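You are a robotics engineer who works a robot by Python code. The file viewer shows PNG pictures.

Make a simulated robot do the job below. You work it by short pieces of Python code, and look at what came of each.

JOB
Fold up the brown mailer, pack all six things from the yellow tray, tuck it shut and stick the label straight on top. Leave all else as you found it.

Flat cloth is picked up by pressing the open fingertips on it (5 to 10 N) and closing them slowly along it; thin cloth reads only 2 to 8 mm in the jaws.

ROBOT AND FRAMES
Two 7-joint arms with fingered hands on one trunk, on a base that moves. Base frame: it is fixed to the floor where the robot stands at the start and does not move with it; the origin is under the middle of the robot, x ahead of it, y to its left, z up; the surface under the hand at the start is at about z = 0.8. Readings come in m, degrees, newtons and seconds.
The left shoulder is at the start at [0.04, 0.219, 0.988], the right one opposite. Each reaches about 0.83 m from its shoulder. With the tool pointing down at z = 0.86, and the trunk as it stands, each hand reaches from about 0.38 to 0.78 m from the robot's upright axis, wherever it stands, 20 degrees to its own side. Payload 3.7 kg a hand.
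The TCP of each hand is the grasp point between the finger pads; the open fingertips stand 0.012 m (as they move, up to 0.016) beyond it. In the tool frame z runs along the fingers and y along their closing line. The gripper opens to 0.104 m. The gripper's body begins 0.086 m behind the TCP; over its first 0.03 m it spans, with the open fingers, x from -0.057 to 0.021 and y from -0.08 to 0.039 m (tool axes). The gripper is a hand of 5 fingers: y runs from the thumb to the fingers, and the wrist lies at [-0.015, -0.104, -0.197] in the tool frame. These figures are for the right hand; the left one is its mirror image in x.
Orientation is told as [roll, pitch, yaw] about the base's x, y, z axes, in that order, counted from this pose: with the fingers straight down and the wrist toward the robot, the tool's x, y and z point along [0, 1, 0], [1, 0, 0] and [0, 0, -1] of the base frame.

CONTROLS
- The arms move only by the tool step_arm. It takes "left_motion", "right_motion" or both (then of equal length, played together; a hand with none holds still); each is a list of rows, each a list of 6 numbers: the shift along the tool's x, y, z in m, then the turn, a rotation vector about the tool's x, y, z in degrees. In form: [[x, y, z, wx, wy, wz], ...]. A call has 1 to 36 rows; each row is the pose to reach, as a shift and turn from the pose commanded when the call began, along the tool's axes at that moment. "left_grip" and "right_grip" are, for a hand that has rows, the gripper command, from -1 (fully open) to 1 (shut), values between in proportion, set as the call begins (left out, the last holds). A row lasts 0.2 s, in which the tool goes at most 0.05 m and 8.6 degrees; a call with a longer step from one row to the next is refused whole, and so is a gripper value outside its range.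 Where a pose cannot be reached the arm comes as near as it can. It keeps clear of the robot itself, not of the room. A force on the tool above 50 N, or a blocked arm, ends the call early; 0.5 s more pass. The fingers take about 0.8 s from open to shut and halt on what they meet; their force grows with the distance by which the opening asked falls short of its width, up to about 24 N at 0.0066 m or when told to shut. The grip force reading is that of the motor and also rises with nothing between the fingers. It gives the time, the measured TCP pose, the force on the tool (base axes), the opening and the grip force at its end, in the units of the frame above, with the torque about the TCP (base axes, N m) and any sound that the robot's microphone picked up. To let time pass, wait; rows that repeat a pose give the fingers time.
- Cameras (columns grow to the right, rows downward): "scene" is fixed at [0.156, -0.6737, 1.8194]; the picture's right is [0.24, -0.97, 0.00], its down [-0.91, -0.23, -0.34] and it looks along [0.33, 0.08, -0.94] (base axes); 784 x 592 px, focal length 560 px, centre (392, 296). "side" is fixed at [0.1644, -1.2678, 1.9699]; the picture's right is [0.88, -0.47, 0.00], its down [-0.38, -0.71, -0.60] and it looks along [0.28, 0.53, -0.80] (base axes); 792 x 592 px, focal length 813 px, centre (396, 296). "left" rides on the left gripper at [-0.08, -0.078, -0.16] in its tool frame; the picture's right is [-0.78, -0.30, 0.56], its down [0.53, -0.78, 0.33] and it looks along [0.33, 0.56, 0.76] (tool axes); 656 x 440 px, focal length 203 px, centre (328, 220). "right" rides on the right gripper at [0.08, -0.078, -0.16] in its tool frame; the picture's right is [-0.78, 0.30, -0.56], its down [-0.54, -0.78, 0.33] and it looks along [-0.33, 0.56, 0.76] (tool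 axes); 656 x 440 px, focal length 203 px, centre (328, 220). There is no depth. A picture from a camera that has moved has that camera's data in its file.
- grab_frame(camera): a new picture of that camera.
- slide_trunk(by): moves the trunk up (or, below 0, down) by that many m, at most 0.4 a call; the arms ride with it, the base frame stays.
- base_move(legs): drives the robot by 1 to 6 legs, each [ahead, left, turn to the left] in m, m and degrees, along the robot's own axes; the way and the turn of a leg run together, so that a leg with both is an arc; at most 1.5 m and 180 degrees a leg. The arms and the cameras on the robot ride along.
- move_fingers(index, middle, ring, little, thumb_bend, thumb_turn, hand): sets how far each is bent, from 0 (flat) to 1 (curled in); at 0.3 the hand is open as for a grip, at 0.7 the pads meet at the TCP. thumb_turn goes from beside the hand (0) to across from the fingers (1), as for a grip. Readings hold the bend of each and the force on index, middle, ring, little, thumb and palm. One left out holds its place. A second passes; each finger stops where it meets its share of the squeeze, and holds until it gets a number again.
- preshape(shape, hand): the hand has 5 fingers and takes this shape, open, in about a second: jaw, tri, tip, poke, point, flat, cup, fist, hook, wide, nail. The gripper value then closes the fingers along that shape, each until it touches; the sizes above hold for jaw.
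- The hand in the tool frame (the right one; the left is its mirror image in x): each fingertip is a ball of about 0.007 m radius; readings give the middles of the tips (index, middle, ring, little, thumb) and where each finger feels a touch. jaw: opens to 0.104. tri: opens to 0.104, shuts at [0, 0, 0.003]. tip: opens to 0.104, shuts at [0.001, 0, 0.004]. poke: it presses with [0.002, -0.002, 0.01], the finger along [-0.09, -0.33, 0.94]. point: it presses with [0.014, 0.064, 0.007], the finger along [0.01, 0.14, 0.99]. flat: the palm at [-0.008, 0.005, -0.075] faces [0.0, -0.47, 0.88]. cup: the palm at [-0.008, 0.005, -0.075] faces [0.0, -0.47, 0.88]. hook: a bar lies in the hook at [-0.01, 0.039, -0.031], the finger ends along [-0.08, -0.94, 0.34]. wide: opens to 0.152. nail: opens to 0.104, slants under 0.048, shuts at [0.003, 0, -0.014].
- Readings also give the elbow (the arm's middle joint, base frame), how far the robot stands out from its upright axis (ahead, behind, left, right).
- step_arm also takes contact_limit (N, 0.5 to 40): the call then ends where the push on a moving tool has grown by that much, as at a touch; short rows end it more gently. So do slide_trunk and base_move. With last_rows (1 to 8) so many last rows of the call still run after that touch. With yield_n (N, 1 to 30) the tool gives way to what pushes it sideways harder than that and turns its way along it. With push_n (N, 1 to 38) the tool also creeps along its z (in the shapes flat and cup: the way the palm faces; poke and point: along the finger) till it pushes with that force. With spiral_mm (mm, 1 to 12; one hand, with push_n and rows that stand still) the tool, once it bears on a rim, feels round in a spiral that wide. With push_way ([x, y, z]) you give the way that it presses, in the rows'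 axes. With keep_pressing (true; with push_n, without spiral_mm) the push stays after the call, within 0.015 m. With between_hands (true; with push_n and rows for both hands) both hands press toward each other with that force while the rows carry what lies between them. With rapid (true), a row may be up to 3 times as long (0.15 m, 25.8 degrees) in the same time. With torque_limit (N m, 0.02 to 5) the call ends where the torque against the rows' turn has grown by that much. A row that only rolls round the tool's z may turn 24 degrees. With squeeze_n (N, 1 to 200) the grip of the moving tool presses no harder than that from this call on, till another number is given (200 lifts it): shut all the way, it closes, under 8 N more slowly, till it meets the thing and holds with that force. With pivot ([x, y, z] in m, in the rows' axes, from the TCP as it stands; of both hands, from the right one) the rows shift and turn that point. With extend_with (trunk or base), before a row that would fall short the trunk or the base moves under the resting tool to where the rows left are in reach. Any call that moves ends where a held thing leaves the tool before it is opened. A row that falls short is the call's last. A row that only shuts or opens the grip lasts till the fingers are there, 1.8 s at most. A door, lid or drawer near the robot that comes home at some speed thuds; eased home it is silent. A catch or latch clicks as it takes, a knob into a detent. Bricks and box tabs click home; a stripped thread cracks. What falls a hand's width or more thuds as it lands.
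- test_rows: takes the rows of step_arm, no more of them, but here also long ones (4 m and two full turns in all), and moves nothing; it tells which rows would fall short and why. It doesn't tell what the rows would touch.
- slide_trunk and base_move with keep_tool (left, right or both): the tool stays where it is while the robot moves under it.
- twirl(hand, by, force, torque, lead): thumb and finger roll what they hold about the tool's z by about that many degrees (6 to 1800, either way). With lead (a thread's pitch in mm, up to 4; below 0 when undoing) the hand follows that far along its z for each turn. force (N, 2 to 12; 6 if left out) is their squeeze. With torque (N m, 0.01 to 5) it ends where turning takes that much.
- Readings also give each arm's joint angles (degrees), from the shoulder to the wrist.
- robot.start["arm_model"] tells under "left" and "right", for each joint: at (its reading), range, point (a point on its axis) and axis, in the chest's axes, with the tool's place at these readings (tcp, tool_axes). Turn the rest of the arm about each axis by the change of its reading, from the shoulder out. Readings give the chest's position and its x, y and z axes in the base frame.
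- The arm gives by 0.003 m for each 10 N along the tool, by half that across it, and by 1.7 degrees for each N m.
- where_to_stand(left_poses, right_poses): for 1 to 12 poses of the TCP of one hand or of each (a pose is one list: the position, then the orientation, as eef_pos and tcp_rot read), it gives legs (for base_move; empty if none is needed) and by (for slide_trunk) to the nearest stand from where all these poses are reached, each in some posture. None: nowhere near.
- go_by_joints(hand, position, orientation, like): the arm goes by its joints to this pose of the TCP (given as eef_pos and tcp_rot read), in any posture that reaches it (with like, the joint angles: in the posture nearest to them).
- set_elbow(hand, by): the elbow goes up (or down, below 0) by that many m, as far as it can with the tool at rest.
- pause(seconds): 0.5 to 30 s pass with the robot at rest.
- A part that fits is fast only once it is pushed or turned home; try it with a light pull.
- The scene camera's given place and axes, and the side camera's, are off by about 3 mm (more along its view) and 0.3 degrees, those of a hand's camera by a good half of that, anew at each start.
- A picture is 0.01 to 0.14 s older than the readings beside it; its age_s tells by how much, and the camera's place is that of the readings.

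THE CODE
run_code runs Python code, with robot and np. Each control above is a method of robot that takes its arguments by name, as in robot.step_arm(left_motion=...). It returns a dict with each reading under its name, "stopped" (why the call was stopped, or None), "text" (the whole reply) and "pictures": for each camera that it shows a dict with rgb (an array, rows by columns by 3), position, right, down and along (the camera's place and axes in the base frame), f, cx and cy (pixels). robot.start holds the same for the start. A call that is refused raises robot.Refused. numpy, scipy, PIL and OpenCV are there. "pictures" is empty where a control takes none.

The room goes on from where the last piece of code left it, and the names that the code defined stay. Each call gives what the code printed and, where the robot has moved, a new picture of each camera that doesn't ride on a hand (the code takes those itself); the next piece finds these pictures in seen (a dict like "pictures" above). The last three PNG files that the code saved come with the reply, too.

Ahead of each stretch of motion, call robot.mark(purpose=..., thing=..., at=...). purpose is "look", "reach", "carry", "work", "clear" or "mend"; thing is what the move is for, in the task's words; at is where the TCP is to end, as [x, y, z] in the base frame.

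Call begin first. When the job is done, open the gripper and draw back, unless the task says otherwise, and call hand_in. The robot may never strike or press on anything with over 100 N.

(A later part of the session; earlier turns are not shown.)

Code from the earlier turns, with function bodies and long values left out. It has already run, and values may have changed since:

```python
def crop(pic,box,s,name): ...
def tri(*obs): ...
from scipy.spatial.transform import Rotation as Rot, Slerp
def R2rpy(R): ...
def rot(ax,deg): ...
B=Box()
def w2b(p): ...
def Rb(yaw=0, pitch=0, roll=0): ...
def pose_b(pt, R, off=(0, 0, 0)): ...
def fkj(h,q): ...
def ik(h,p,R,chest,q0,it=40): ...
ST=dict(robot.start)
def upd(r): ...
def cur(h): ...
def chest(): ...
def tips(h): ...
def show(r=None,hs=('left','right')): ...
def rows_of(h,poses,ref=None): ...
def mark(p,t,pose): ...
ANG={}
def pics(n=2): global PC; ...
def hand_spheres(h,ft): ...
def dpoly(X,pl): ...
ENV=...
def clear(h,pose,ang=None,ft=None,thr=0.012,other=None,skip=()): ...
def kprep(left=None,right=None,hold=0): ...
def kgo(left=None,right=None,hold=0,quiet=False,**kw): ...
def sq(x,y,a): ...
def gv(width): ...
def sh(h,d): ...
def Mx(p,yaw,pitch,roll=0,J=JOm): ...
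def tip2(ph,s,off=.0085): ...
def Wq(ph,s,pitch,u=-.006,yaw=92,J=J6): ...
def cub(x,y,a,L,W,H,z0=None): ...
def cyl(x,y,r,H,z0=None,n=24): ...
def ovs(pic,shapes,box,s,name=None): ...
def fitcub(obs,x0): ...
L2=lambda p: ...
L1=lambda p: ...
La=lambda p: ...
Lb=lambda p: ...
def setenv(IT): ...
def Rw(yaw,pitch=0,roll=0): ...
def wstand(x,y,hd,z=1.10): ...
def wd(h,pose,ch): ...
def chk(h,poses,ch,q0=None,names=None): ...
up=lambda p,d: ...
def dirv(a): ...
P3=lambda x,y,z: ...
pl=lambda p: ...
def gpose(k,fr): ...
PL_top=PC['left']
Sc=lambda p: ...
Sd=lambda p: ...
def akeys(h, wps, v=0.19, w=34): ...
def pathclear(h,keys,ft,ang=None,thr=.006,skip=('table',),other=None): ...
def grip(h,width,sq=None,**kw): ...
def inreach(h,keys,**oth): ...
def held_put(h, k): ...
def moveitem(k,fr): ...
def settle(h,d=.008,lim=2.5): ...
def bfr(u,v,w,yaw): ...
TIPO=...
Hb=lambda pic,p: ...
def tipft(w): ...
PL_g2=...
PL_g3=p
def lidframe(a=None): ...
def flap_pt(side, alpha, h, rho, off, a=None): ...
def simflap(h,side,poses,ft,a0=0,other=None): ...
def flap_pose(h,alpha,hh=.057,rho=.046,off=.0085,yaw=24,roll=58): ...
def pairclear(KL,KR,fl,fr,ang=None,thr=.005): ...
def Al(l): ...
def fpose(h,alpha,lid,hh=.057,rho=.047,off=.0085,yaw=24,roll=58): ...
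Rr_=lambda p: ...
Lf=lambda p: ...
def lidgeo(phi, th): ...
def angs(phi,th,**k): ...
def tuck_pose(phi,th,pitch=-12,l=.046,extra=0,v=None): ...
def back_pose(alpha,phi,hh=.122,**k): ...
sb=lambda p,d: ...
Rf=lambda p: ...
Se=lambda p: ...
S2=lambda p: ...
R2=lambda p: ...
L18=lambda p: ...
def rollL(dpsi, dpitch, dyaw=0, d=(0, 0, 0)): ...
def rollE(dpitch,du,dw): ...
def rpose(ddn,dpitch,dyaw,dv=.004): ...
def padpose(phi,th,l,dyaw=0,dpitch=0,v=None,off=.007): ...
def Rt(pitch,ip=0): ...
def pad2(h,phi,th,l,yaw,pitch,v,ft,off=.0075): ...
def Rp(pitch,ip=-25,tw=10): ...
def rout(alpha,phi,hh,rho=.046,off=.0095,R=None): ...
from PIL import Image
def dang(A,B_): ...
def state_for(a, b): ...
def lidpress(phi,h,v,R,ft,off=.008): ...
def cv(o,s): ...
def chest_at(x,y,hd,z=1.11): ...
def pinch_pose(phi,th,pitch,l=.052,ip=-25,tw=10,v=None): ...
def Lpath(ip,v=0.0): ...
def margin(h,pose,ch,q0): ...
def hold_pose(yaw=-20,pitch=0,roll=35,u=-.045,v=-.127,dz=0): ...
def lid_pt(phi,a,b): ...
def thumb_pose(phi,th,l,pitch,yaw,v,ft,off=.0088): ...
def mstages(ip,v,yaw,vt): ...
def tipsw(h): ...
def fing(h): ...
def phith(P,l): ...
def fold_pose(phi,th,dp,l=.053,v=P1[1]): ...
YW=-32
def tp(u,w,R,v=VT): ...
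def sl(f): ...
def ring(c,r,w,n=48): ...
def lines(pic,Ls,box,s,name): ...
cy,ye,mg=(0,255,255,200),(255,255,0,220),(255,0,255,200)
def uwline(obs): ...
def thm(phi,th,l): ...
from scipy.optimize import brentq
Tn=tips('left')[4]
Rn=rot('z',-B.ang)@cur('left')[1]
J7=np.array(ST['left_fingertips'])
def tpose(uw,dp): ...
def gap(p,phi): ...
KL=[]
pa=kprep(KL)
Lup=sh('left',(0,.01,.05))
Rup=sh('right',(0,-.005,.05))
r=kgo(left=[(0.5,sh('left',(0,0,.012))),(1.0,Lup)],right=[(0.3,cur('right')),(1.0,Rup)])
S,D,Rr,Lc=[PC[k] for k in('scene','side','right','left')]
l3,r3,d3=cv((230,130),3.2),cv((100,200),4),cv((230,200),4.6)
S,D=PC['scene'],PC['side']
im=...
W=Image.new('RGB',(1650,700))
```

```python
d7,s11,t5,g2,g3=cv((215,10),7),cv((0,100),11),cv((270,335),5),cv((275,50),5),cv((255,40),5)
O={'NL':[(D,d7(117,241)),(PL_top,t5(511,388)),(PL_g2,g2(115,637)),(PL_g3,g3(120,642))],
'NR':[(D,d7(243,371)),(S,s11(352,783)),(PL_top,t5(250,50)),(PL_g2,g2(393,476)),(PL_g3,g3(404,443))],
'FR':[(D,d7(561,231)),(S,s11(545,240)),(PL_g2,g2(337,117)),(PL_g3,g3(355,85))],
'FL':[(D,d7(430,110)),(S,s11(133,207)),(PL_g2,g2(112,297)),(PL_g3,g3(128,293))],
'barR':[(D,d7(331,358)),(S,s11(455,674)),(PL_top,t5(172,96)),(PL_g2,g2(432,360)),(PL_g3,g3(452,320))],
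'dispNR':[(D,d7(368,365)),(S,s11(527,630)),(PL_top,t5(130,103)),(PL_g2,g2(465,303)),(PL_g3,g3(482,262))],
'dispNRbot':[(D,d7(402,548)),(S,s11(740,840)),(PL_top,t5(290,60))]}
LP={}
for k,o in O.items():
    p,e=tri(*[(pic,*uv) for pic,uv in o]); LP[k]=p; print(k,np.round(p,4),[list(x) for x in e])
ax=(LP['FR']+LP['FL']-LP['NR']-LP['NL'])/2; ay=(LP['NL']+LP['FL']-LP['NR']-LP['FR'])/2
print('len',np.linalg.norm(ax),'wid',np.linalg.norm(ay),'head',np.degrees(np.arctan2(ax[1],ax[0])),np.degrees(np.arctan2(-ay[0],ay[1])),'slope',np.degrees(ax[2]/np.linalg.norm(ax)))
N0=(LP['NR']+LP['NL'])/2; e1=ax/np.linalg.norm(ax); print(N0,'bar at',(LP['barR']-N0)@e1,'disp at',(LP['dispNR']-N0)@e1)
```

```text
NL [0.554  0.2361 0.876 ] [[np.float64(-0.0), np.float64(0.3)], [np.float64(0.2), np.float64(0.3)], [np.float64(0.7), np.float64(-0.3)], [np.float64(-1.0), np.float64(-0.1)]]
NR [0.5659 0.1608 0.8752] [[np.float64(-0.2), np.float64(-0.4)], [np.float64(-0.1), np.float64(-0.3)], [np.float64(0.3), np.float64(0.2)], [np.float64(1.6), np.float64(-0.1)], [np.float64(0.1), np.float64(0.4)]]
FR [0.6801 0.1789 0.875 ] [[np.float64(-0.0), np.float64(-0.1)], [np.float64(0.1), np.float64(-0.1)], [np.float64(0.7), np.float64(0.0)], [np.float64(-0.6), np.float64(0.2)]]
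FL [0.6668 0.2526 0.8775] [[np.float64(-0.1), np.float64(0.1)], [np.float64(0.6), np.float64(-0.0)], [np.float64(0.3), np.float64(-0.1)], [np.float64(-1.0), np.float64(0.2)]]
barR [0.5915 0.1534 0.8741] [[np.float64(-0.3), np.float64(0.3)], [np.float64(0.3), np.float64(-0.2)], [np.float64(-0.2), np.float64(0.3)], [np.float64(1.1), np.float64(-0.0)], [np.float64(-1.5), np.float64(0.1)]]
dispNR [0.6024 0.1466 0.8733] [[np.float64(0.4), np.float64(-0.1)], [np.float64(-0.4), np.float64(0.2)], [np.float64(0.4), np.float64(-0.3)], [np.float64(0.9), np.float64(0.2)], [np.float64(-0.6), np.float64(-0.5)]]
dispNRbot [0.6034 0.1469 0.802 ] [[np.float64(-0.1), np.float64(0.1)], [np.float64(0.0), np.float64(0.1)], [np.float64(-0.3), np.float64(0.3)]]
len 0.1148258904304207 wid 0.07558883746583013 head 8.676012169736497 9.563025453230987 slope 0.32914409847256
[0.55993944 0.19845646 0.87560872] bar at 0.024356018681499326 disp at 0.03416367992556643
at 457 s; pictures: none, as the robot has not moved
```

```python
LH=9.1; e1=np.array([np.cos(np.radians(LH)),np.sin(np.radians(LH)),0]); e2=np.array([-e1[1],e1[0],0]); ez=np.array([0,0,1.])
N0=np.array([0.5600,0.1985,0.8755])
dq=lambda s,t:tuple((N0+s*e1+t*e2)[:2])
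ENV['disp']=([dq(.034,-.059),dq(.145,-.059),dq(.145,.059),dq(.034,.059)],.875)
Rl=rot('z',LH)@Rp(-55,0,0)
def labpose(s,dz=0,t=0,R=Rl): return (N0+s*e1+t*e2+dz*ez-R@np.array([0,0,.003]),R)
LG=labpose(.012); LA=labpose(-.025,.004)
FT=tipft(.036)
print('grasp',clear('left',LG,None,FT,thr=.03)); print('pre',clear('left',LA,None,FT,thr=.03))
ANG.update(lid=91+90-ANG['back'],tuck=86,dL=90,dR=90)
p0,R0_=cur('left')
def mid(f,p): return (np.array(p),Rot.from_rotvec(f*Rot.from_matrix(Rl@R0_.T).as_rotvec()).as_matrix()@R0_)
KL=akeys('left',[mid(.3,[.44,-.27,.985]),mid(.75,[.49,.04,.965]),mid(.97,[.515,.17,.905]),(LA,'v',.08)],v=.21)
print([round(k[0],1) for k in KL]); pathclear('left',KL,FT,thr=.02,skip=())
inreach('left',KL+[(KL[-1][0]+.8,LG)])
```

```text
grasp disp:{'indextip': 14, 'index': 28, 'thumbtip': 28} rim2:{'wrist': 20} rim3:{'thumb': 19, 'thumbtip': 26}
pre rim2:{'wrist': 24} rim3:{'thumbtip': 19, 'thumb': 27}
[np.float64(1.2), np.float64(2.8), np.float64(3.5), np.float64(4.0)]
19 [0.298 0.604 0.079] rim3:{'thumbtip': 19}
24 rows: every row is in reach
at 457 s; pictures: scene, side
```

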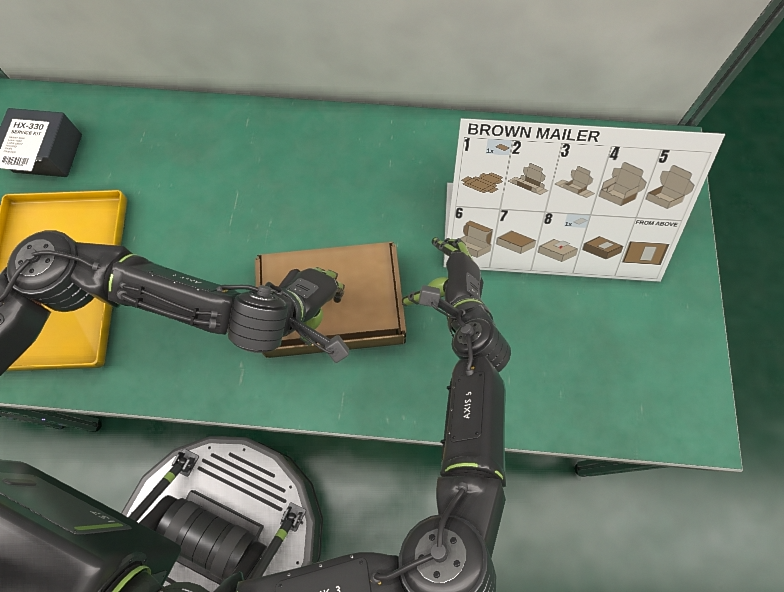

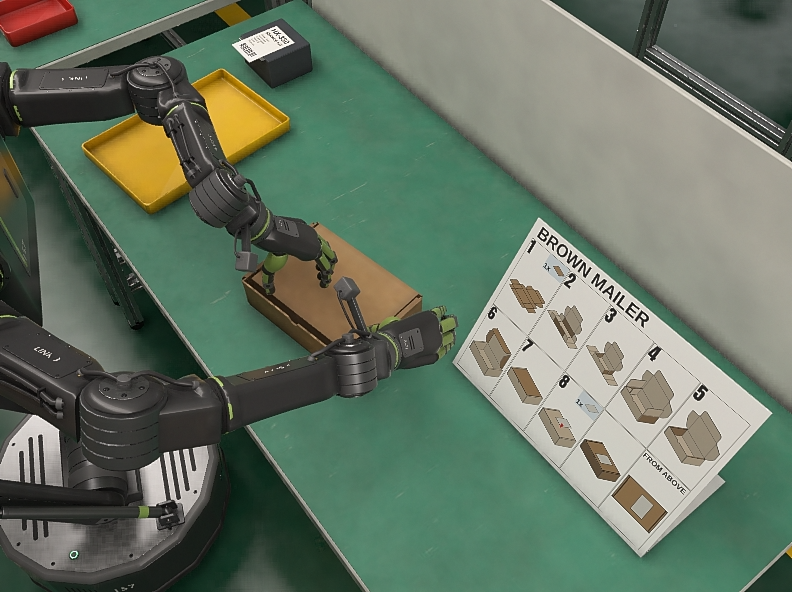

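```python
ch=chest()
def labpoly(pose,tilt_rel,ip,pitch):
    # label as held: rotated with the hand from its pick state, tilt_rel more degrees nose-down
    pts=np.array([[-.012,-.038,0],[.103,-.038,0],[.103,.038,0],[-.012,.038,0]])
    return pose[0]+pose[1]@np.array([0,0,.003])+pts@(pose[1]@Rp(pitch,ip,0).T@rot('y',tilt_rel)).T
for ip in(-25,-32,-38):
    Rl=rot('z',LH)@Rp(-55,ip,0); LG=labpose(.012,R=Rl)
    m=margin('left',LG,ch,[40,50,-60,60,0,-10,60]); print('ip',ip,'pick margin',round(m[0]),np.round(m[1]),clear('left',LG,None,FT,thr=.03))
    nm,C,rr=hand_spheres('left',tipft(0.0)); X=LG[0]+C@LG[1].T
    for tl_ in(0,35):
        d=dpoly(X,labpoly(LG,tl_,ip,-55))-rr; print('    label tilt',tl_,[(nm[i],round(d[i]*1000)) for i in np.argsort(d) if nm[i][:5] not in('index','thumb')][:3])
    for pt,w in[(-50,.13),(-60,.11),(-70,.11)]:
        P=pose_b([-.04,0,w],Rp(pt,ip,0),(0,0,.003)); m=margin('left',P,ch,[55,-5,-90,90,-40,-95,100])
        print('    place',pt,round(m[0]),np.round(m[1]),clear('left',P,ANG,tipft(0.0),thr=.025))
```

```text
ip -25 pick margin 64 [ -2.  41.  25.  78. -52.  27. 106.] disp:{'indextip': 14, 'index': 27, 'thumbtip': 28} rim3:{'thumb': 20, 'thumbtip': 26}
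    label tilt 0 [('ring', 15), ('ring', 17), ('middle', 20)]
    label tilt 35 [('ring', 10), ('ring', 10), ('middle', 15)]
    place -50 9 [  58.  -14.  -90.   82.  -33. -106.  102.] 
    place -60 8 [  50.  -15.  -90.   76.  -49. -101.  100.] front:{'thumb': 18} lid:{'thumb': 20, 'thumbtip': 22} tuck:{'thumb': 21}
    place -70 8 [ 46. -15. -90.  71. -63. -97. 100.] front:{'thumb': 12} lid:{'thumb': 13, 'thumbtip': 21} tuck:{'thumb': 13}
ip -32 pick margin 66 [  0.  43.  23.  71. -42.  36. 102.] disp:{'indextip': 14, 'ring': 24, 'little': 25} rim2:{'thumb': 28} rim3:{'thumb': 19, 'thumbtip': 26}
    label tilt 0 [('ring', 11), ('ring', 15), ('ringtip', 17)]
    label tilt 35 [('ring', 6), ('ring', 8), ('middle', 12)]
    place -50 13 [  57.  -10.  -90.   87.  -35. -102.  106.] 
    place -60 13 [ 49. -10. -90.  81. -52. -96. 104.] front:{'thumb': 18} lid:{'thumb': 20, 'thumbtip': 22} tuck:{'thumb': 20}
    place -70 13 [ 45. -10. -90.  76. -64. -92. 103.] table:{'wrist': 19} front:{'thumb': 12} lid:{'thumb': 13, 'thumbtip': 21} tuck:{'thumb': 13}
ip -38 pick margin 61 [  3.  48.  16.  63. -29.  42.  96.] disp:{'indextip': 15, 'little': 19, 'ring': 21} table:{'wrist': 24} rim2:{'thumb': 26} rim3:{'thumb': 19, 'thumbtip': 26}
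    label tilt 0 [('ring', 9), ('ring', 12), ('ringtip', 14)]
    label tilt 35 [('ring', 4), ('ring', 8), ('middle', 9)]
    place -50 17 [ 56.  -6. -90.  91. -38. -97. 109.] 
    place -60 17 [ 48.  -6. -90.  84. -54. -91. 108.] front:{'thumb': 17} lid:{'thumb': 20, 'thumbtip': 22} tuck:{'thumb': 20}
    place -70 17 [ 45.  -6. -90.  80. -66. -87. 107.] table:{'wrist': 14} front:{'thumb': 12, 'palm': 24, 'flange': 24} lid:{'thumb': 12, 'thumbtip': 21} tuck:{'thumb': 12}
at 457 s; pictures: none, as the robot has not moved
```

```python
IP=-30
Rl=rot('z',LH)@Rp(-55,IP,0); LG=labpose(.012,R=Rl); LA=labpose(-.025,.004,R=Rl)
p0,R0_=cur('left')
WP=[mid(.3,[.44,-.27,.985]),mid(.75,[.49,.04,.965]),mid(.97,[.515,.17,.905]),(LA,'v',.08)]
KL=akeys('left',WP,v=.21); pathclear('left',KL,FT,thr=.018,skip=())
assert inreach('left',KL+[(KL[-1][0]+.8,LG)])
mark('reach','label',LA)
r=upd(robot.preshape(shape='tip',hand='left'))
KL=akeys('left',WP,v=.21)
r=kgo(left=KL,left_grip=float(gv(.036))); print(ST['left_fingertips'],np.round(cur('left')[0]-LA[0],4))
pics(3); S,D,Rr,Lc=[PC[k] for k in('scene','side','right','left')]
LW,LL=.0756,.115
lab=np.array([N0+s*e1+t*e2 for s,t in[(0,-LW/2),(LL,-LW/2),(LL,LW/2),(0,LW/2),(0,-LW/2)]])
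tw_=tipsw('left'); cross=lambda p:[(np.array([p-.002*a,p+.002*a]),(255,0,0,255)) for a in np.eye(3)]
lines(Lc,[(lab,cy)]+cross(tw_[0])+cross(tw_[4]),(260,150,460,330),5,'a.png'); lines(D,[(lab,cy)]+cross(tw_[0])+cross(tw_[4]),(170,10,320,110),6,'b.png')
```

```text
24 rows: left hand would fall short: row 16, 17, 18, 19, 20, 21, 22, 23, 24 (row 16: joint 3, 7 at its end (1 is at the shoulder); short by 0.009 m and 1.0 degrees; another posture of the arm reaches the last pose; with extend_with the robot looks for a place from which the rows are in reach)
left fingertips at the last pose, as now bent (base frame): [[0.595, 0.197, 0.914], [0.599, 0.212, 0.91], [0.601, 0.229, 0.908], [0.596, 0.248, 0.911], [0.548, 0.195, 0.843]]
Traceback (most recent call last):
  File "code219", line 7, in <module>
    assert inreach('left',KL+[(KL[-1][0]+.8,LG)])
           ~~~~~~~^^^^^^^^^^^^^^^^^^^^^^^^^^^^^^^
AssertionError
at 457 s; pictures: scene, side
```

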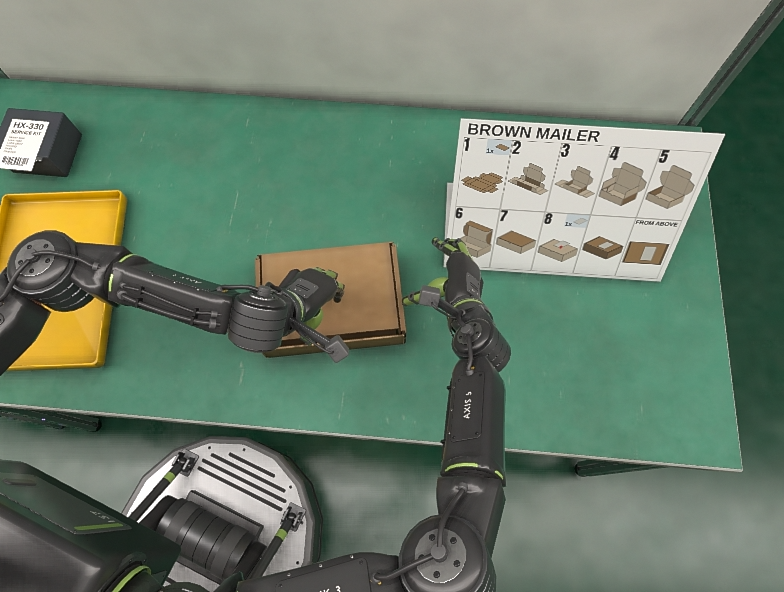

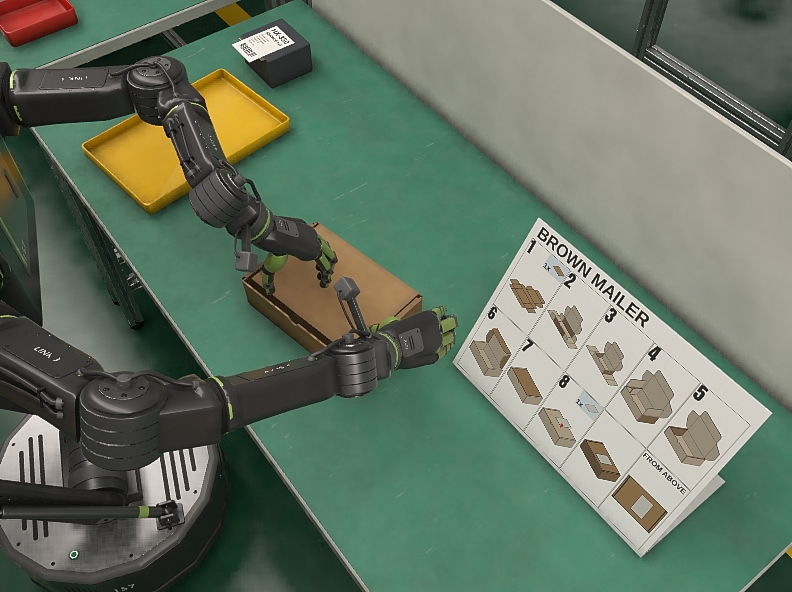

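```python
def tr(h,poses):
    r=robot.test_rows(**{h+'_motion':rows_of(h,poses)}); t=r['text'].split('\n')[0]; return t[:170]
def slerpR(A,B_,f): return Rot.from_rotvec(f*Rot.from_matrix(B_@A.T).as_rotvec()).as_matrix()@A
for ip in(-30,-25,-20):
    Rl=rot('z',LH)@Rp(-55,ip,0); LG=labpose(.012,R=Rl); LA=labpose(-.025,.004,R=Rl); PLc_=pose_b([-.04,0,.115],Rp(-60,ip,0),(0,0,.003))
    back_=[up(LA,.07),(np.array([.45,-.1,.97]),slerpR(Rl,PLc_[1],.5)),up(PLc_,.05),PLc_]
    Rz_=rot('z',LH+10)@Rp(-55,0,0)
    V={'direct':[mid(.3,[.44,-.27,.985]),mid(.75,[.49,.04,.965]),mid(.97,[.515,.17,.905]),LA,LG],
       'early':[mid(.7,[.44,-.27,.985]),mid(1,[.49,.04,.95]),mid(1,[.515,.17,.905]),LA,LG],
       'late':[mid(.1,[.44,-.27,.985]),mid(.4,[.49,.04,.965]),mid(.9,[.515,.17,.905]),LA,LG],
       'yawleft':[(np.array([.44,-.27,.985]),slerpR(R0_,Rz_,.4)),(np.array([.49,.04,.965]),slerpR(R0_,Rz_,.9)),mid(.97,[.515,.17,.905]),LA,LG],
       'near':[mid(.3,[.40,-.27,.97]),mid(.75,[.42,.04,.93]),mid(.97,[.49,.18,.9]),LA,LG],
       'far':[mid(.3,[.52,-.27,.97]),mid(.75,[.62,.0,.95]),mid(.97,[.53,.16,.93]),LA,LG]}
    for k,v in V.items(): print(ip,k,tr('left',v+back_))
```

```text
-30 direct left hand would fall short: row 3, 4, 5, 6, 7 (row 3: joint 3, 7 at its end (1 is at the shoulder); short by 0.057 m and 6.0 degrees; another posture of the arm reaches t
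-30 early left hand would fall short: row 3, 4, 5, 6, 7 (row 3: joint 3, 7 at its end (1 is at the shoulder); short by 0.083 m and 0.0 degrees; another posture of the arm reaches t
-30 late every row is in reach
-30 yawleft left hand would fall short: row 3, 4, 5, 6, 7 (row 3: joint 7 at its end (1 is at the shoulder); short by 0.026 m and 7.0 degrees; another posture of the arm reaches the 
-30 near left hand would fall short: row 2, 3 (row 2: joint 4 at its end (1 is at the shoulder); short by 0.217 m and 21.0 degrees; another posture of the arm reaches the last pos
-30 far every row is in reach
-25 direct left hand would fall short: row 3, 4, 5, 6 (row 3: joint 7 at its end (1 is at the shoulder); short by 0.033 m and 3.0 degrees; another posture of the arm reaches the las
-25 early left hand would fall short: row 3, 4, 5, 6 (row 3: joint 3, 7 at its end (1 is at the shoulder); short by 0.038 m and 1.0 degrees; another posture of the arm reaches the 
-25 late left hand would fall short: row 3, 4, 5, 6 (row 3: joint 3 at its end (1 is at the shoulder); short by 0.023 m and 5.0 degrees; another posture of the arm reaches the las
-25 yawleft left hand would fall short: row 3, 4, 5, 6 (row 3: joint 3, 7 at its end (1 is at the shoulder); short by 0.013 m and 3.0 degrees; another posture of the arm reaches the 
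-25 near left hand would fall short: row 2, 3, 8 (row 2: joint 4 at its end (1 is at the shoulder); short by 0.216 m and 20.0 degrees; another posture of the arm reaches the last 
-25 far left hand would fall short: row 8 (row 8: the arm would meet the robot's body; short by 0.008 m and 0.0 degrees; another posture of the arm reaches the last pose; with ex
-20 direct left hand would fall short: row 4, 5, 6 (row 4: joint 3, 7 at its end (1 is at the shoulder); short by 0.034 m and 2.0 degrees; another posture of the arm reaches the las
-20 early left hand would fall short: row 4, 5, 6 (row 4: joint 3, 7 at its end (1 is at the shoulder); short by 0.039 m and 0.0 degrees; another posture of the arm reaches the las
-20 late left hand would fall short: row 4, 5, 6 (row 4: joint 3, 7 at its end (1 is at the shoulder); short by 0.028 m and 4.0 degrees; another posture of the arm reaches the las
-20 yawleft left hand would fall short: row 4, 5, 6 (row 4: joint 3, 7 at its end (1 is at the shoulder); short by 0.031 m and 2.0 degrees; another posture of the arm reaches the las
-20 near left hand would fall short: row 2, 3, 8 (row 2: joint 4 at its end (1 is at the shoulder); short by 0.212 m and 19.0 degrees; another posture of the arm reaches the last 
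-20 far left hand would fall short: row 4, 5, 6 (row 4: joint 7 at its end (1 is at the shoulder); short by 0.049 m and 2.0 degrees; another posture of the arm reaches the last p
at 457 s; pictures: scene, side
```

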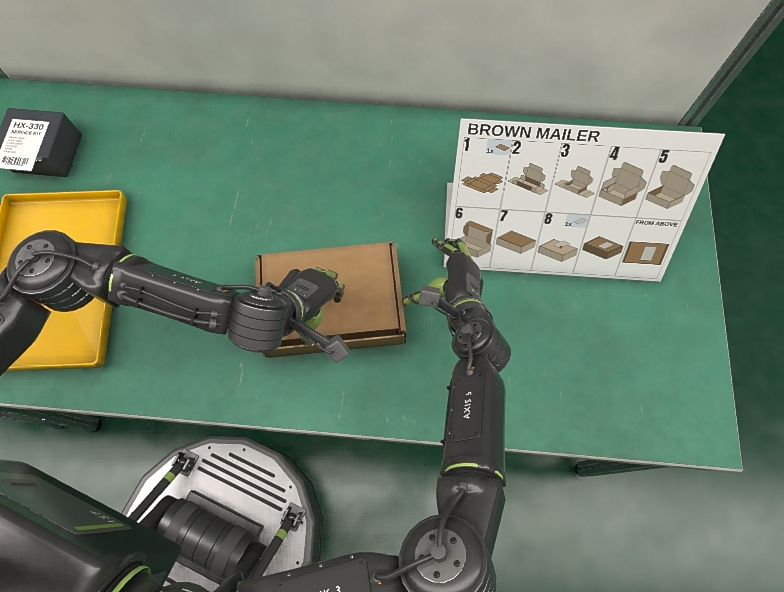

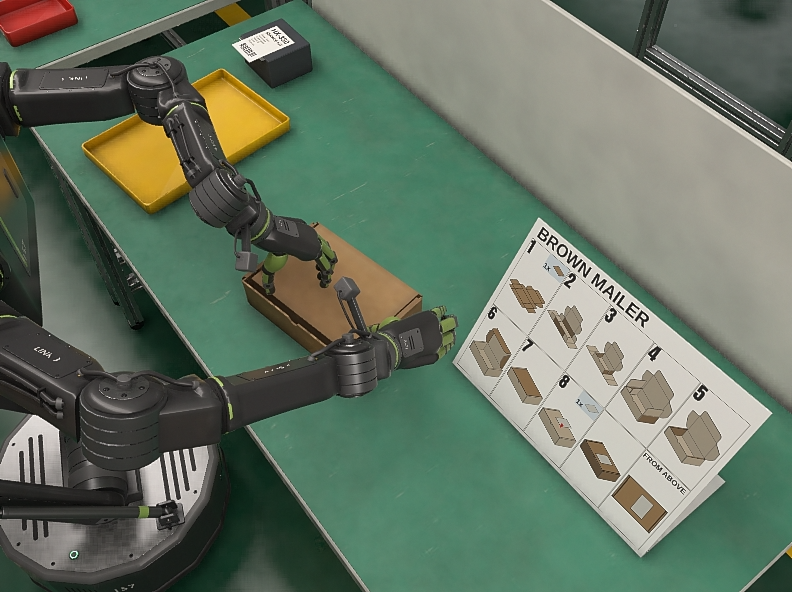

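```python
IP=-30; Rl=rot('z',LH)@Rp(-55,IP,0); LG=labpose(.012,R=Rl); LA=labpose(-.025,.004,R=Rl)
def manifold(h,pose,ch,q0,n=60,step=4):
    out=[]
    for sg in(1,-1):
        q=np.array(q0,float); prev=None; L=[]
        for i in range(n):
            q,e,ps=ik(h,*pose,ch,q)
            if e>1e-3: break
            L.append((q.copy(),ps[3])); J=fkj(h,q)[3]; nv=np.linalg.svd(J)[2][-1]
            nv=nv*(np.sign(nv@prev) if prev is not None else sg*np.sign(nv[2])); prev=nv; q=q+step*nv/np.abs(nv).max()
        out=L[::-1]+out if sg==1 else out+L
    return out
M=manifold('left',LG,ch,[0,43,23,71,-42,36,102])
for q,el in M[::5]: print(np.round(q),np.round(el,3))
```

```text
[  68.   15.  113.   73. -162.  101.   86.] [0.321 0.013 0.997]
[  68.   15.  113.   73. -162.  101.   86.] [0.321 0.013 0.997]
[  68.   15.  113.   73. -162.  101.   86.] [0.321 0.013 0.997]
[  68.   15.  113.   73. -162.  101.   86.] [0.321 0.013 0.997]
[  68.   15.  113.   73. -162.  101.   86.] [0.321 0.013 0.997]
[  68.   15.  113.   73. -162.  101.   86.] [0.321 0.013 0.997]
[  66.   15.  111.   73. -159.  101.   88.] [0.318 0.01  0.988]
[  53.   12.   94.   73. -139.   93.  101.] [0.285 0.001 0.929]
[  38.   13.   76.   73. -119.   81.  111.] [0.233 0.017 0.878]
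[ 23.  19.  58.  73. -99.  65. 116.] [0.174 0.058 0.849]
[ 11.  28.  42.  73. -79.  50. 116.] [0.125 0.109 0.851]
[  3.  37.  30.  73. -59.  38. 110.] [0.097 0.153 0.871]
[ -1.  43.  23.  73. -43.  33. 102.] [0.086 0.179 0.89 ]
[ -4.  50.  16.  73. -23.  29.  89.] [0.079 0.203 0.915]
[-6. 56.  9. 73. -3. 27. 76.] [0.078 0.221 0.938]
[-7. 61.  1. 73. 17. 28. 63.] [0.081 0.236 0.963]
[-6. 68. -9. 73. 37. 31. 50.] [0.089 0.248 0.992]
[  1.  75. -26.  73.  55.  37.  40.] [0.104 0.257 1.025]
[ 14.  79. -46.  73.  66.  42.  36.] [0.117 0.26  1.047]
[ 30.  81. -66.  73.  71.  45.  34.] [0.126 0.26  1.061]
[ 46.  81. -86.  73.  76.  47.  33.] [0.134 0.259 1.071]
[  63.   81. -106.   73.   80.   50.   32.] [0.143 0.257 1.08 ]
[  79.   80. -126.   73.   84.   53.   31.] [0.153 0.254 1.09 ]
[  92.   77. -145.   73.   89.   57.   31.] [0.166 0.249 1.103]
at 457 s; pictures: none, as the robot has not moved
```

```python
def fkw(h,q,ch): a,b,ps,J=fkj(h,np.array(q,float)); return (ch[0]+ch[1]@a,ch[1]@b),ps@ch[1].T+ch[0]
LV=labpose(-.035,.035,R=Rl)
q0=np.array(ST['left_joint angles']); 
for like in([30,81,-66,73,71,45,34],[50,78,-85,78,72,45,34]):
    q1,e,_=ik('left',*LV,ch,like); print(np.round(q1),e)
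    for f in np.linspace(0,1,11):
        P,ps=fkw('left',q0+f*(q1-q0),ch); print('  ',round(f,1),np.round(P[0],3),np.round(R2rpy(P[1])),'elbow',np.round(ps[3],2),clear('left',P,ANG,tipft(.104),thr=.04))
```

```text
[ 24.  93. -66.  89.  82.  49.  26.] 7.159285080397087e-07
   0.0 [ 0.399 -0.489  0.942] [ -0.   5. -12.] elbow [ 0.32 -0.16  1.12] 
   0.1 [ 0.434 -0.471  0.906] [-12.  10. -16.] elbow [ 0.34 -0.11  1.09] front:{'thumbtip': 30} lid:{'indextip': 7, 'index': 20, 'thumbtip': 29} tuck:{'thumbtip': 29}
   0.2 [ 0.469 -0.441  0.873] [-24.  11. -18.] elbow [ 0.34 -0.05  1.05] back:{'index': 11, 'little': 13, 'ring': 16} lid:{'ring': -6, 'middle': -5, 'index': -4} tuck:{'thumbtip': 38}
   0.3 [ 0.503 -0.396  0.843] [-33.   8. -18.] elbow [0.33 0.01 1.02] table:{'indextip': 24, 'index': 36, 'ring': 38} base:{'indextip': 31, 'thumbtip': 38} back:{'middletip': -8, 'ringtip': -5, 'middle': -3} lid:{'middletip': -7, 'thumb': -7, 'ringtip': -2} efL:{'thumbtip': 31, 'thumb': 37} ebL:{'littletip': 9, 'ringtip': 16, 'little': 18} dL:{'littletip': 6, 'ringtip': 9, 'thumb': 12} oL:{'littletip': 13, 'ringtip': 19, 'little': 21} iL:{'littletip': 13, 'ringtip': 15, 'thumb': 16}
   0.4 [ 0.535 -0.334  0.818] [-41.   4. -14.] elbow [0.31 0.06 1.  ] table:{'indextip': 4, 'ring': 11, 'little': 11} base:{'thumbtip': 12, 'thumb': 21} back:{'thumb': 8, 'thumbtip': 13} lid:{'thumb': 27} ebL:{'thumbtip': 5, 'thumb': 6} dL:{'thumb': 19, 'thumbtip': 19} oL:{'thumbtip': 3, 'thumb': 4} iL:{'thumbtip': 9, 'thumb': 10}
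   0.5 [ 0.56  -0.256  0.799] [-45.  -3.  -9.] elbow [0.28 0.12 0.99] table:{'little': -8, 'ring': -8, 'thumbtip': -8}
   0.6 [ 0.575 -0.164  0.788] [-48. -10.  -2.] elbow [0.24 0.17 0.99] table:{'little': -10, 'thumb': -9, 'ring': -8} trayfloor:{'flange': 26, 'wrist': 33, 'palm': 38} rim0:{'flange': -3, 'wrist': 11, 'palm': 28}
   0.7 [ 0.578 -0.065  0.792] [-47. -20.   5.] elbow [0.2  0.21 1.  ] table:{'thumb': -9, 'little': -8, 'ring': -8} trayfloor:{'littletip': -8, 'little': -7, 'ringtip': 1} rim0:{'ring': -10, 'little': -8, 'thumb': -8} rim3:{'palm': -15, 'little': -10, 'ring': -10}
   0.8 [0.569 0.033 0.813] [-45. -30.  10.] elbow [0.16 0.24 1.03] disp:{'palm': 35} table:{'thumb': -9, 'thumbtip': -8, 'little': 13} trayfloor:{'thumb': -9, 'thumbtip': -8, 'little': 9} rim0:{'thumbtip': 27, 'thumb': 34} rim2:{'wrist': -2, 'flange': 35} rim3:{'little': -6, 'ring': -4, 'middle': -3}
   0.9 [0.549 0.123 0.853] [-40. -42.  13.] elbow [0.12 0.26 1.07] disp:{'indextip': 16, 'index': 24, 'middle': 31} table:{'thumbtip': 4, 'thumb': 15, 'wrist': 37} trayfloor:{'thumbtip': 0, 'thumb': 11} rim2:{'flange': 15, 'wrist': 16, 'palm': 33} rim3:{'little': 24, 'littletip': 26, 'ring': 26}
   1.0 [0.523 0.194 0.912] [-30. -55.   9.] elbow [0.1  0.27 1.12] rim2:{'thumbtip': 33, 'thumb': 38} rim3:{'thumbtip': 39}
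[ 44.  93. -86.  89.  81.  48.  26.] 1.482052856832051e-06
   0.0 [ 0.399 -0.489  0.942] [ -0.   5. -12.] elbow [ 0.32 -0.16  1.12] 
   0.1 [ 0.442 -0.467  0.911] [-10.   8. -15.] elbow [ 0.34 -0.11  1.1 ] front:{'thumbtip': 36} lid:{'indextip': 13, 'index': 26, 'thumbtip': 32} tuck:{'thumbtip': 33}
   0.2 [ 0.481 -0.433  0.882] [-19.   8. -18.] elbow [ 0.35 -0.05  1.07] back:{'index': 1, 'indextip': 3, 'ring': 11} lid:{'index': -3, 'indextip': -1, 'thumbtip': 2}
   0.3 [ 0.517 -0.387  0.856] [-27.   5. -18.] elbow [0.34 0.   1.05] back:{'middletip': 10, 'middle': 10, 'ringtip': 12} lid:{'thumb': -5, 'thumbtip': 8, 'middletip': 10} ebL:{'thumb': 17, 'thumbtip': 17, 'littletip': 23} dL:{'thumb': 9, 'thumbtip': 9, 'ringtip': 18} oL:{'thumb': 19, 'thumbtip': 19, 'littletip': 26} iL:{'thumb': 13, 'thumbtip': 13, 'ringtip': 25}
   0.4 [ 0.548 -0.328  0.836] [-34.   0. -17.] elbow [0.32 0.06 1.03] table:{'indextip': 25, 'thumbtip': 26, 'ring': 35} base:{'thumbtip': 25, 'thumb': 36} back:{'thumbtip': 7, 'thumb': 8} lid:{'thumb': 25} ebL:{'thumbtip': 7, 'thumb': 8} dL:{'thumb': 20, 'thumbtip': 21} oL:{'thumbtip': 5, 'thumb': 7} iL:{'thumbtip': 12, 'thumb': 15}
   0.5 [ 0.573 -0.256  0.821] [-38.  -6. -13.] elbow [0.29 0.11 1.02] table:{'thumbtip': 4, 'thumb': 15, 'indextip': 17}
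   0.6 [ 0.588 -0.173  0.814] [-41. -14.  -7.] elbow [0.26 0.16 1.02] table:{'thumbtip': -8, 'thumb': 0, 'little': 13} rim0:{'flange': 34, 'wrist': 39}
   0.7 [ 0.592 -0.081  0.817] [-42. -23.  -1.] elbow [0.22 0.2  1.03] table:{'thumbtip': -8, 'thumb': -5, 'little': 18} trayfloor:{'littletip': 23, 'little': 25, 'ringtip': 33} rim0:{'littletip': 7, 'little': 9, 'palm': 9} rim3:{'palm': 7, 'little': 8, 'littletip': 13}
   0.8 [0.582 0.015 0.833] [-41. -32.   4.] elbow [0.18 0.24 1.05] disp:{'palm': 34} table:{'thumbtip': -8, 'thumb': 3, 'little': 37} trayfloor:{'thumbtip': -8, 'thumb': -1, 'little': 33} rim0:{'thumbtip': 11, 'thumb': 17, 'middle': 36} rim2:{'wrist': 26} rim3:{'little': 4, 'littletip': 5, 'ring': 6}
   0.9 [0.559 0.109 0.864] [-37. -43.   8.] elbow [0.13 0.26 1.08] disp:{'ring': 26, 'little': 31, 'middle': 31} table:{'thumbtip': 14, 'thumb': 26} trayfloor:{'thumbtip': 10, 'thumb': 21} rim2:{'wrist': 22, 'flange': 27} rim3:{'thumbtip': 28, 'thumb': 30, 'littletip': 36}
   1.0 [0.523 0.194 0.912] [-30. -55.   9.] elbow [0.09 0.27 1.11] rim2:{'thumbtip': 33, 'thumb': 38} rim3:{'thumbtip': 39}
at 457 s; pictures: none, as the robot has not moved
```

```python
p0,R0_=cur('left')
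VAR={}
for nm,(f1,f2,f3),(x1,x2),z in[('late',(.1,.4,.9),(.44,.49),.965),('later',(.05,.25,.8),(.45,.5),.965),('far',(.3,.75,.97),(.5,.58),.96),('latefar',(.1,.4,.9),(.48,.55),.96),('laterfar',(.05,.25,.8),(.48,.55),.96),('midfar',(.2,.55,.93),(.48,.55),.96),('latehigh',(.1,.4,.9),(.46,.52),1.0)]:
    WP=[mid(f1,[x1,-.27,z+.01]),mid(f2,[x2,.02,z]),mid(f3,[.52,.16,.92]),(LA,'v',.08)]
    KL=akeys('left',WP,v=.21); VAR[nm]=WP; pa=kprep(KL+[(KL[-1][0]+.4,LG)])['left']
    print(nm,len(pa),tr('left',pa))
    pathclear('left',KL,FT,thr=.018,skip=())
    q=np.array(ST['left_joint angles']); qs=[]
    for p in pa: q,e,_=ik('left',*p,ch,q); qs.append(np.round(q))
    print('   own ik end',qs[-1],'max step',np.abs(np.diff(qs,axis=0)).max())
```

```text
late 24 every row is in reach
   own ik end [  92.   77. -145.   73.   90.   57.   31.] max step 76.0
later 24 every row is in reach
   own ik end [  92.   77. -145.   73.   90.   57.   31.] max step 29.0
far 24 every row is in reach
   own ik end [ 108.   89. -145.   97.  -68.  -39.  170.] max step 73.0
latefar 24 left hand would fall short: row 18, 19, 20, 21, 22, 23, 24 (row 18: joint 3 at its end (1 is at the shoulder); short by 0.022 m and 5.0 degrees; another posture of the ar
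   own ik end [ 108.   89. -145.   97.  -68.  -39.  170.] max step 65.0
laterfar 25 every row is in reach
   own ik end [  92.   77. -145.   73.   90.   57.   31.] max step 38.0
midfar 23 left hand would fall short: row 17, 18, 19, 20, 21, 22, 23 (row 17: joint 3, 7 at its end (1 is at the shoulder); short by 0.021 m and 4.0 degrees; another posture of the
   own ik end [ 108.   89. -145.   97.  -68.  -39.  170.] max step 74.0
latehigh 24 every row is in reach
   own ik end [  92.   77. -145.   73.   90.   57.   31.] max step 67.0
at 457 s; pictures: scene, side
```

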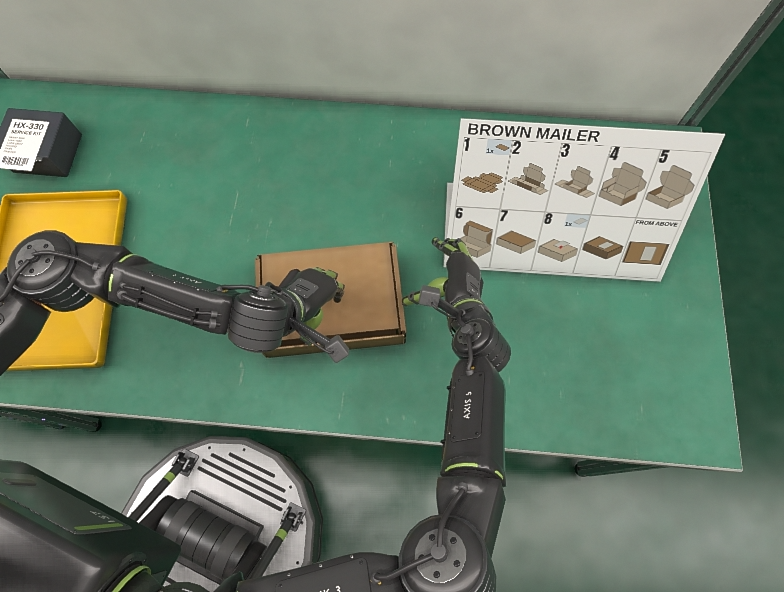

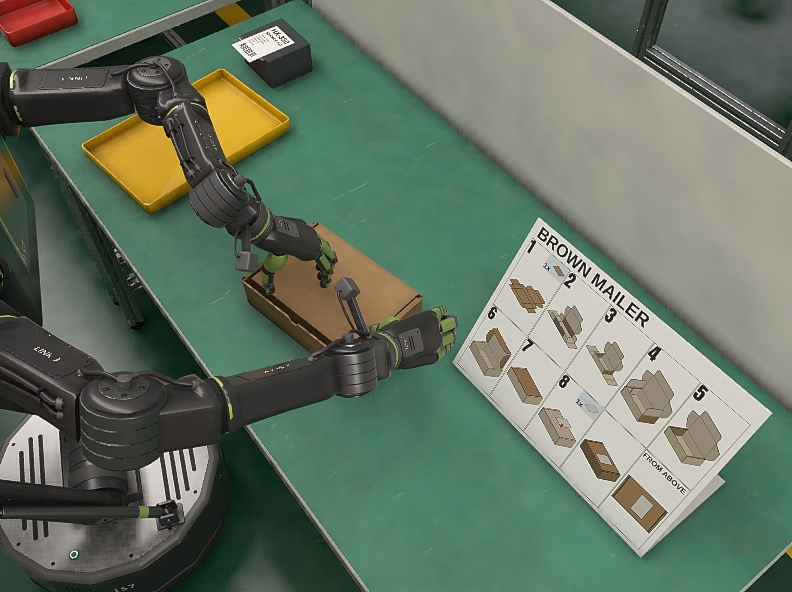

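```python
WP=VAR['later']; KL=akeys('left',WP,v=.21); pa=kprep(KL)['left']
PLc_=pose_b([-.04,0,.115],Rp(-60,IP,0),(0,0,.003))
back_=[up(LA,.07),(np.array([.48,.02,.98]),slerpR(Rl,PLc_[1],.2)),(np.array([.45,-.25,.98]),slerpR(Rl,PLc_[1],.7)),up(PLc_,.05),PLc_]
t=tr('left',pa+[LG]+back_); print(t); assert 'every row' in t
mark('reach','label',LA)
r=upd(robot.preshape(shape='tip',hand='left'))
KL=akeys('left',WP,v=.21); t=tr('left',kprep(KL)['left']); print(t); assert 'every row' in t
r=kgo(left=KL,left_grip=float(gv(.036))); print(ST['left_fingertips'],np.round(cur('left')[0]-LA[0],4),dang(cur('left')[1],Rl))
pics(3); S,D,Rr,Lc=[PC[k] for k in('scene','side','right','left')]
LW,LL=.0756,.115
lab=np.array([N0+s*e1+t*e2 for s,t in[(0,-LW/2),(LL,-LW/2),(LL,LW/2),(0,LW/2),(0,-LW/2)]])
tw_=tipsw('left'); cross=lambda p:[(np.array([p-.002*a,p+.002*a]),(255,0,0,255)) for a in np.eye(3)]
lines(Lc,[(lab,cy)]+cross(tw_[0])+cross(tw_[4]),(240,140,440,320),5,'a.png'); lines(D,[(lab,cy)]+cross(tw_[0])+cross(tw_[4]),(170,10,320,110),6,'b.png')
```

```text
every row is in reach
every row is in reach
stopped: None | t 464.8 | []
   ["left joints allow a turn about the tool's z of: [270.0, -60.0]"]
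left tcp_b [0.2995 0.6032 0.0803] rpy_b [-30.  -55.1 -11.2] F_b [-0.2  0.8  0. ] w 0.0373 ff [0.0, 0.0, 0.0, 0.1, 0.0, 0.1] q [ 100.   85. -148.   83.   85.   54.   26.]
[[-0.0002, 0.0245, 0.0036], [0.0096, -0.0041, -0.0476], [0.0252, -0.0072, -0.055], [0.0361, -0.0087, -0.0615], [-0.0006, -0.0263, 0.0032]] [ 0.002  -0.0018  0.0018] 0.14142134726243263
at 465 s; pictures: scene, side, a.png, b.png
```

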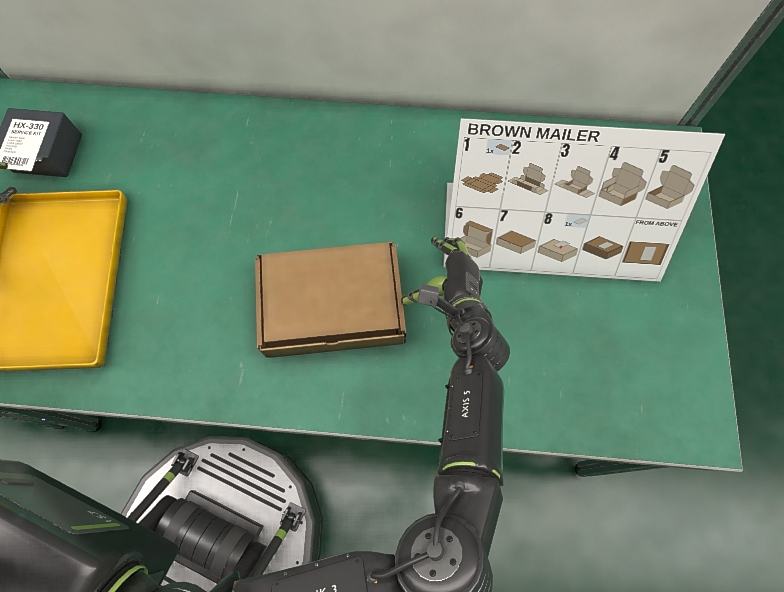

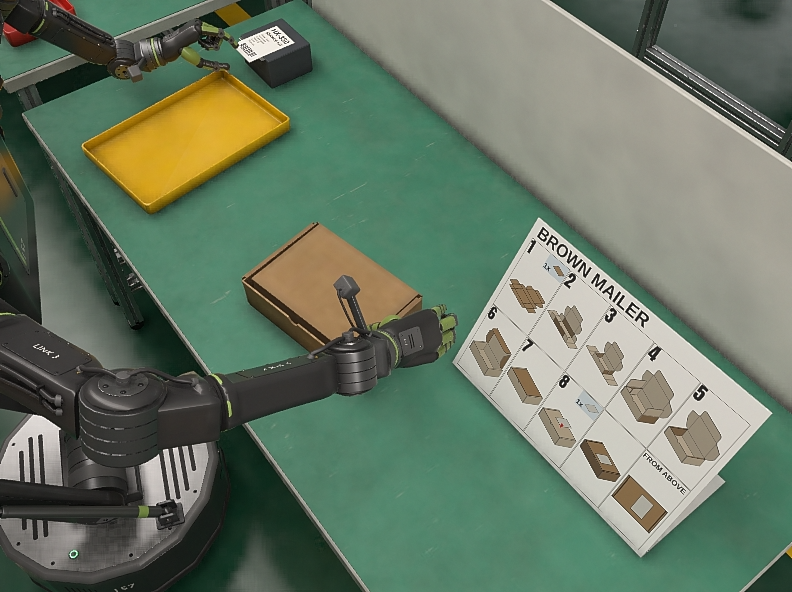

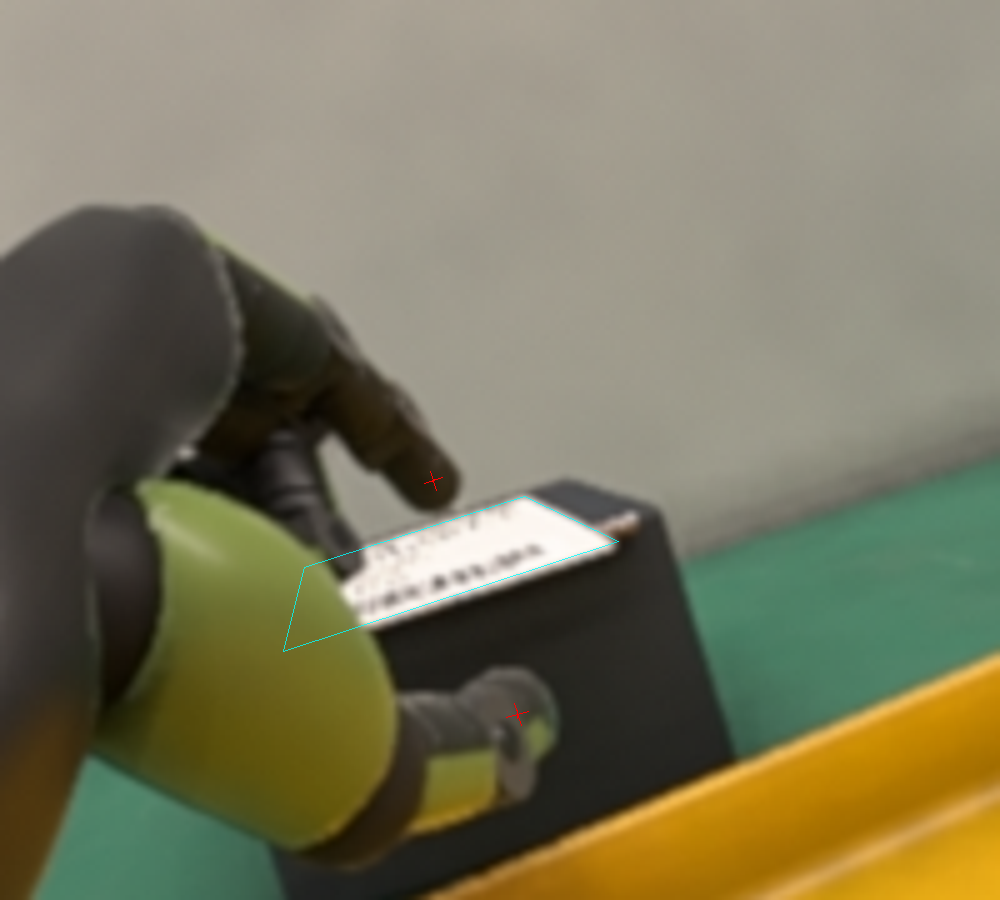

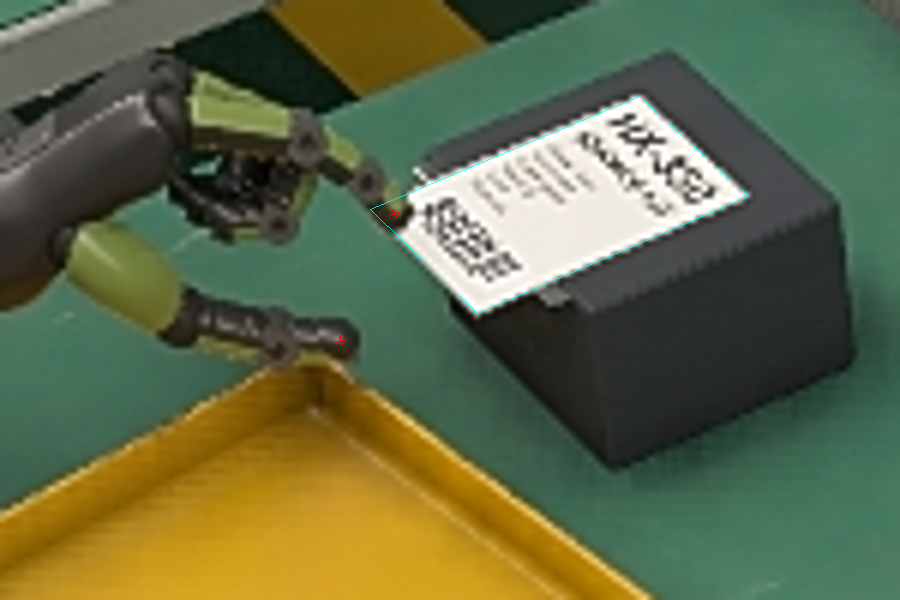

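```python
PBOX=dict(pics(6))
LG=labpose(.012,-.0008,R=Rl)
mark('reach','label',LG)
r=kgo(left=[(0.8,LG)],quiet=True)
r=grip('left',0.0,16); fing('left'); print(ST['left_fingertips'],np.round(cur('left')[0]-LG[0],4))
pics(3); S,D,Rr,Lc=[PC[k] for k in('scene','side','right','left')]
tw_=tipsw('left'); print([(round((p-N0)@e1,4),round((p-N0)@e2,4),round((p-N0)@ez,4)) for p in tw_[[0,4]]])
lines(Lc,[(lab,cy)],(240,160,440,320),5,'a.png'); lines(D,[(lab,cy)],(190,10,320,100),7,'b.png')
```

```text
stopped: None | t 468.8 | [('left_mean force', [0.23, 0.08, 1.01]), ('right_mean force', [-0.14, 0.21, -0.05])]
   ["left joints allow a turn about the tool's z of: [270.0, -60.0]"]
left tcp_b [0.3332 0.5974 0.0756] rpy_b [-30.  -55.2 -11.1] F_b [0.6 0.3 3.1] w 0.0045 ff [5.5, 0.0, 0.0, 0.1, 1.1, 0.1] q [  89.   79. -140.   74.   88.   56.   30.]
left bend [0.7, 0.96, 0.98, 0.99, 0.65, 1.0] touch [[0.3362, 0.594, 0.072], None, None, None, [0.3246, 0.6004, 0.0719]] 
  tips [[0.3368, 0.5927, 0.0773], [0.3052, 0.6377, 0.095], [0.3074, 0.6553, 0.0922], [0.3107, 0.6683, 0.092], [0.3276, 0.5972, 0.0652]]
[[-0.0021, 0.0039, 0.0043], [0.0095, -0.0042, -0.0517], [0.0252, -0.0072, -0.06], [0.0371, -0.0069, -0.0661], [-0.0004, -0.0116, 0.0019]] [-0.0009 -0.0014  0.0019]
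[(np.float64(0.0132), np.float64(-0.0037), np.float64(0.0043)), (np.float64(0.0033), np.float64(-0.0011), np.float64(-0.0078))]
at 469 s; pictures: scene, side, a.png, b.png
```

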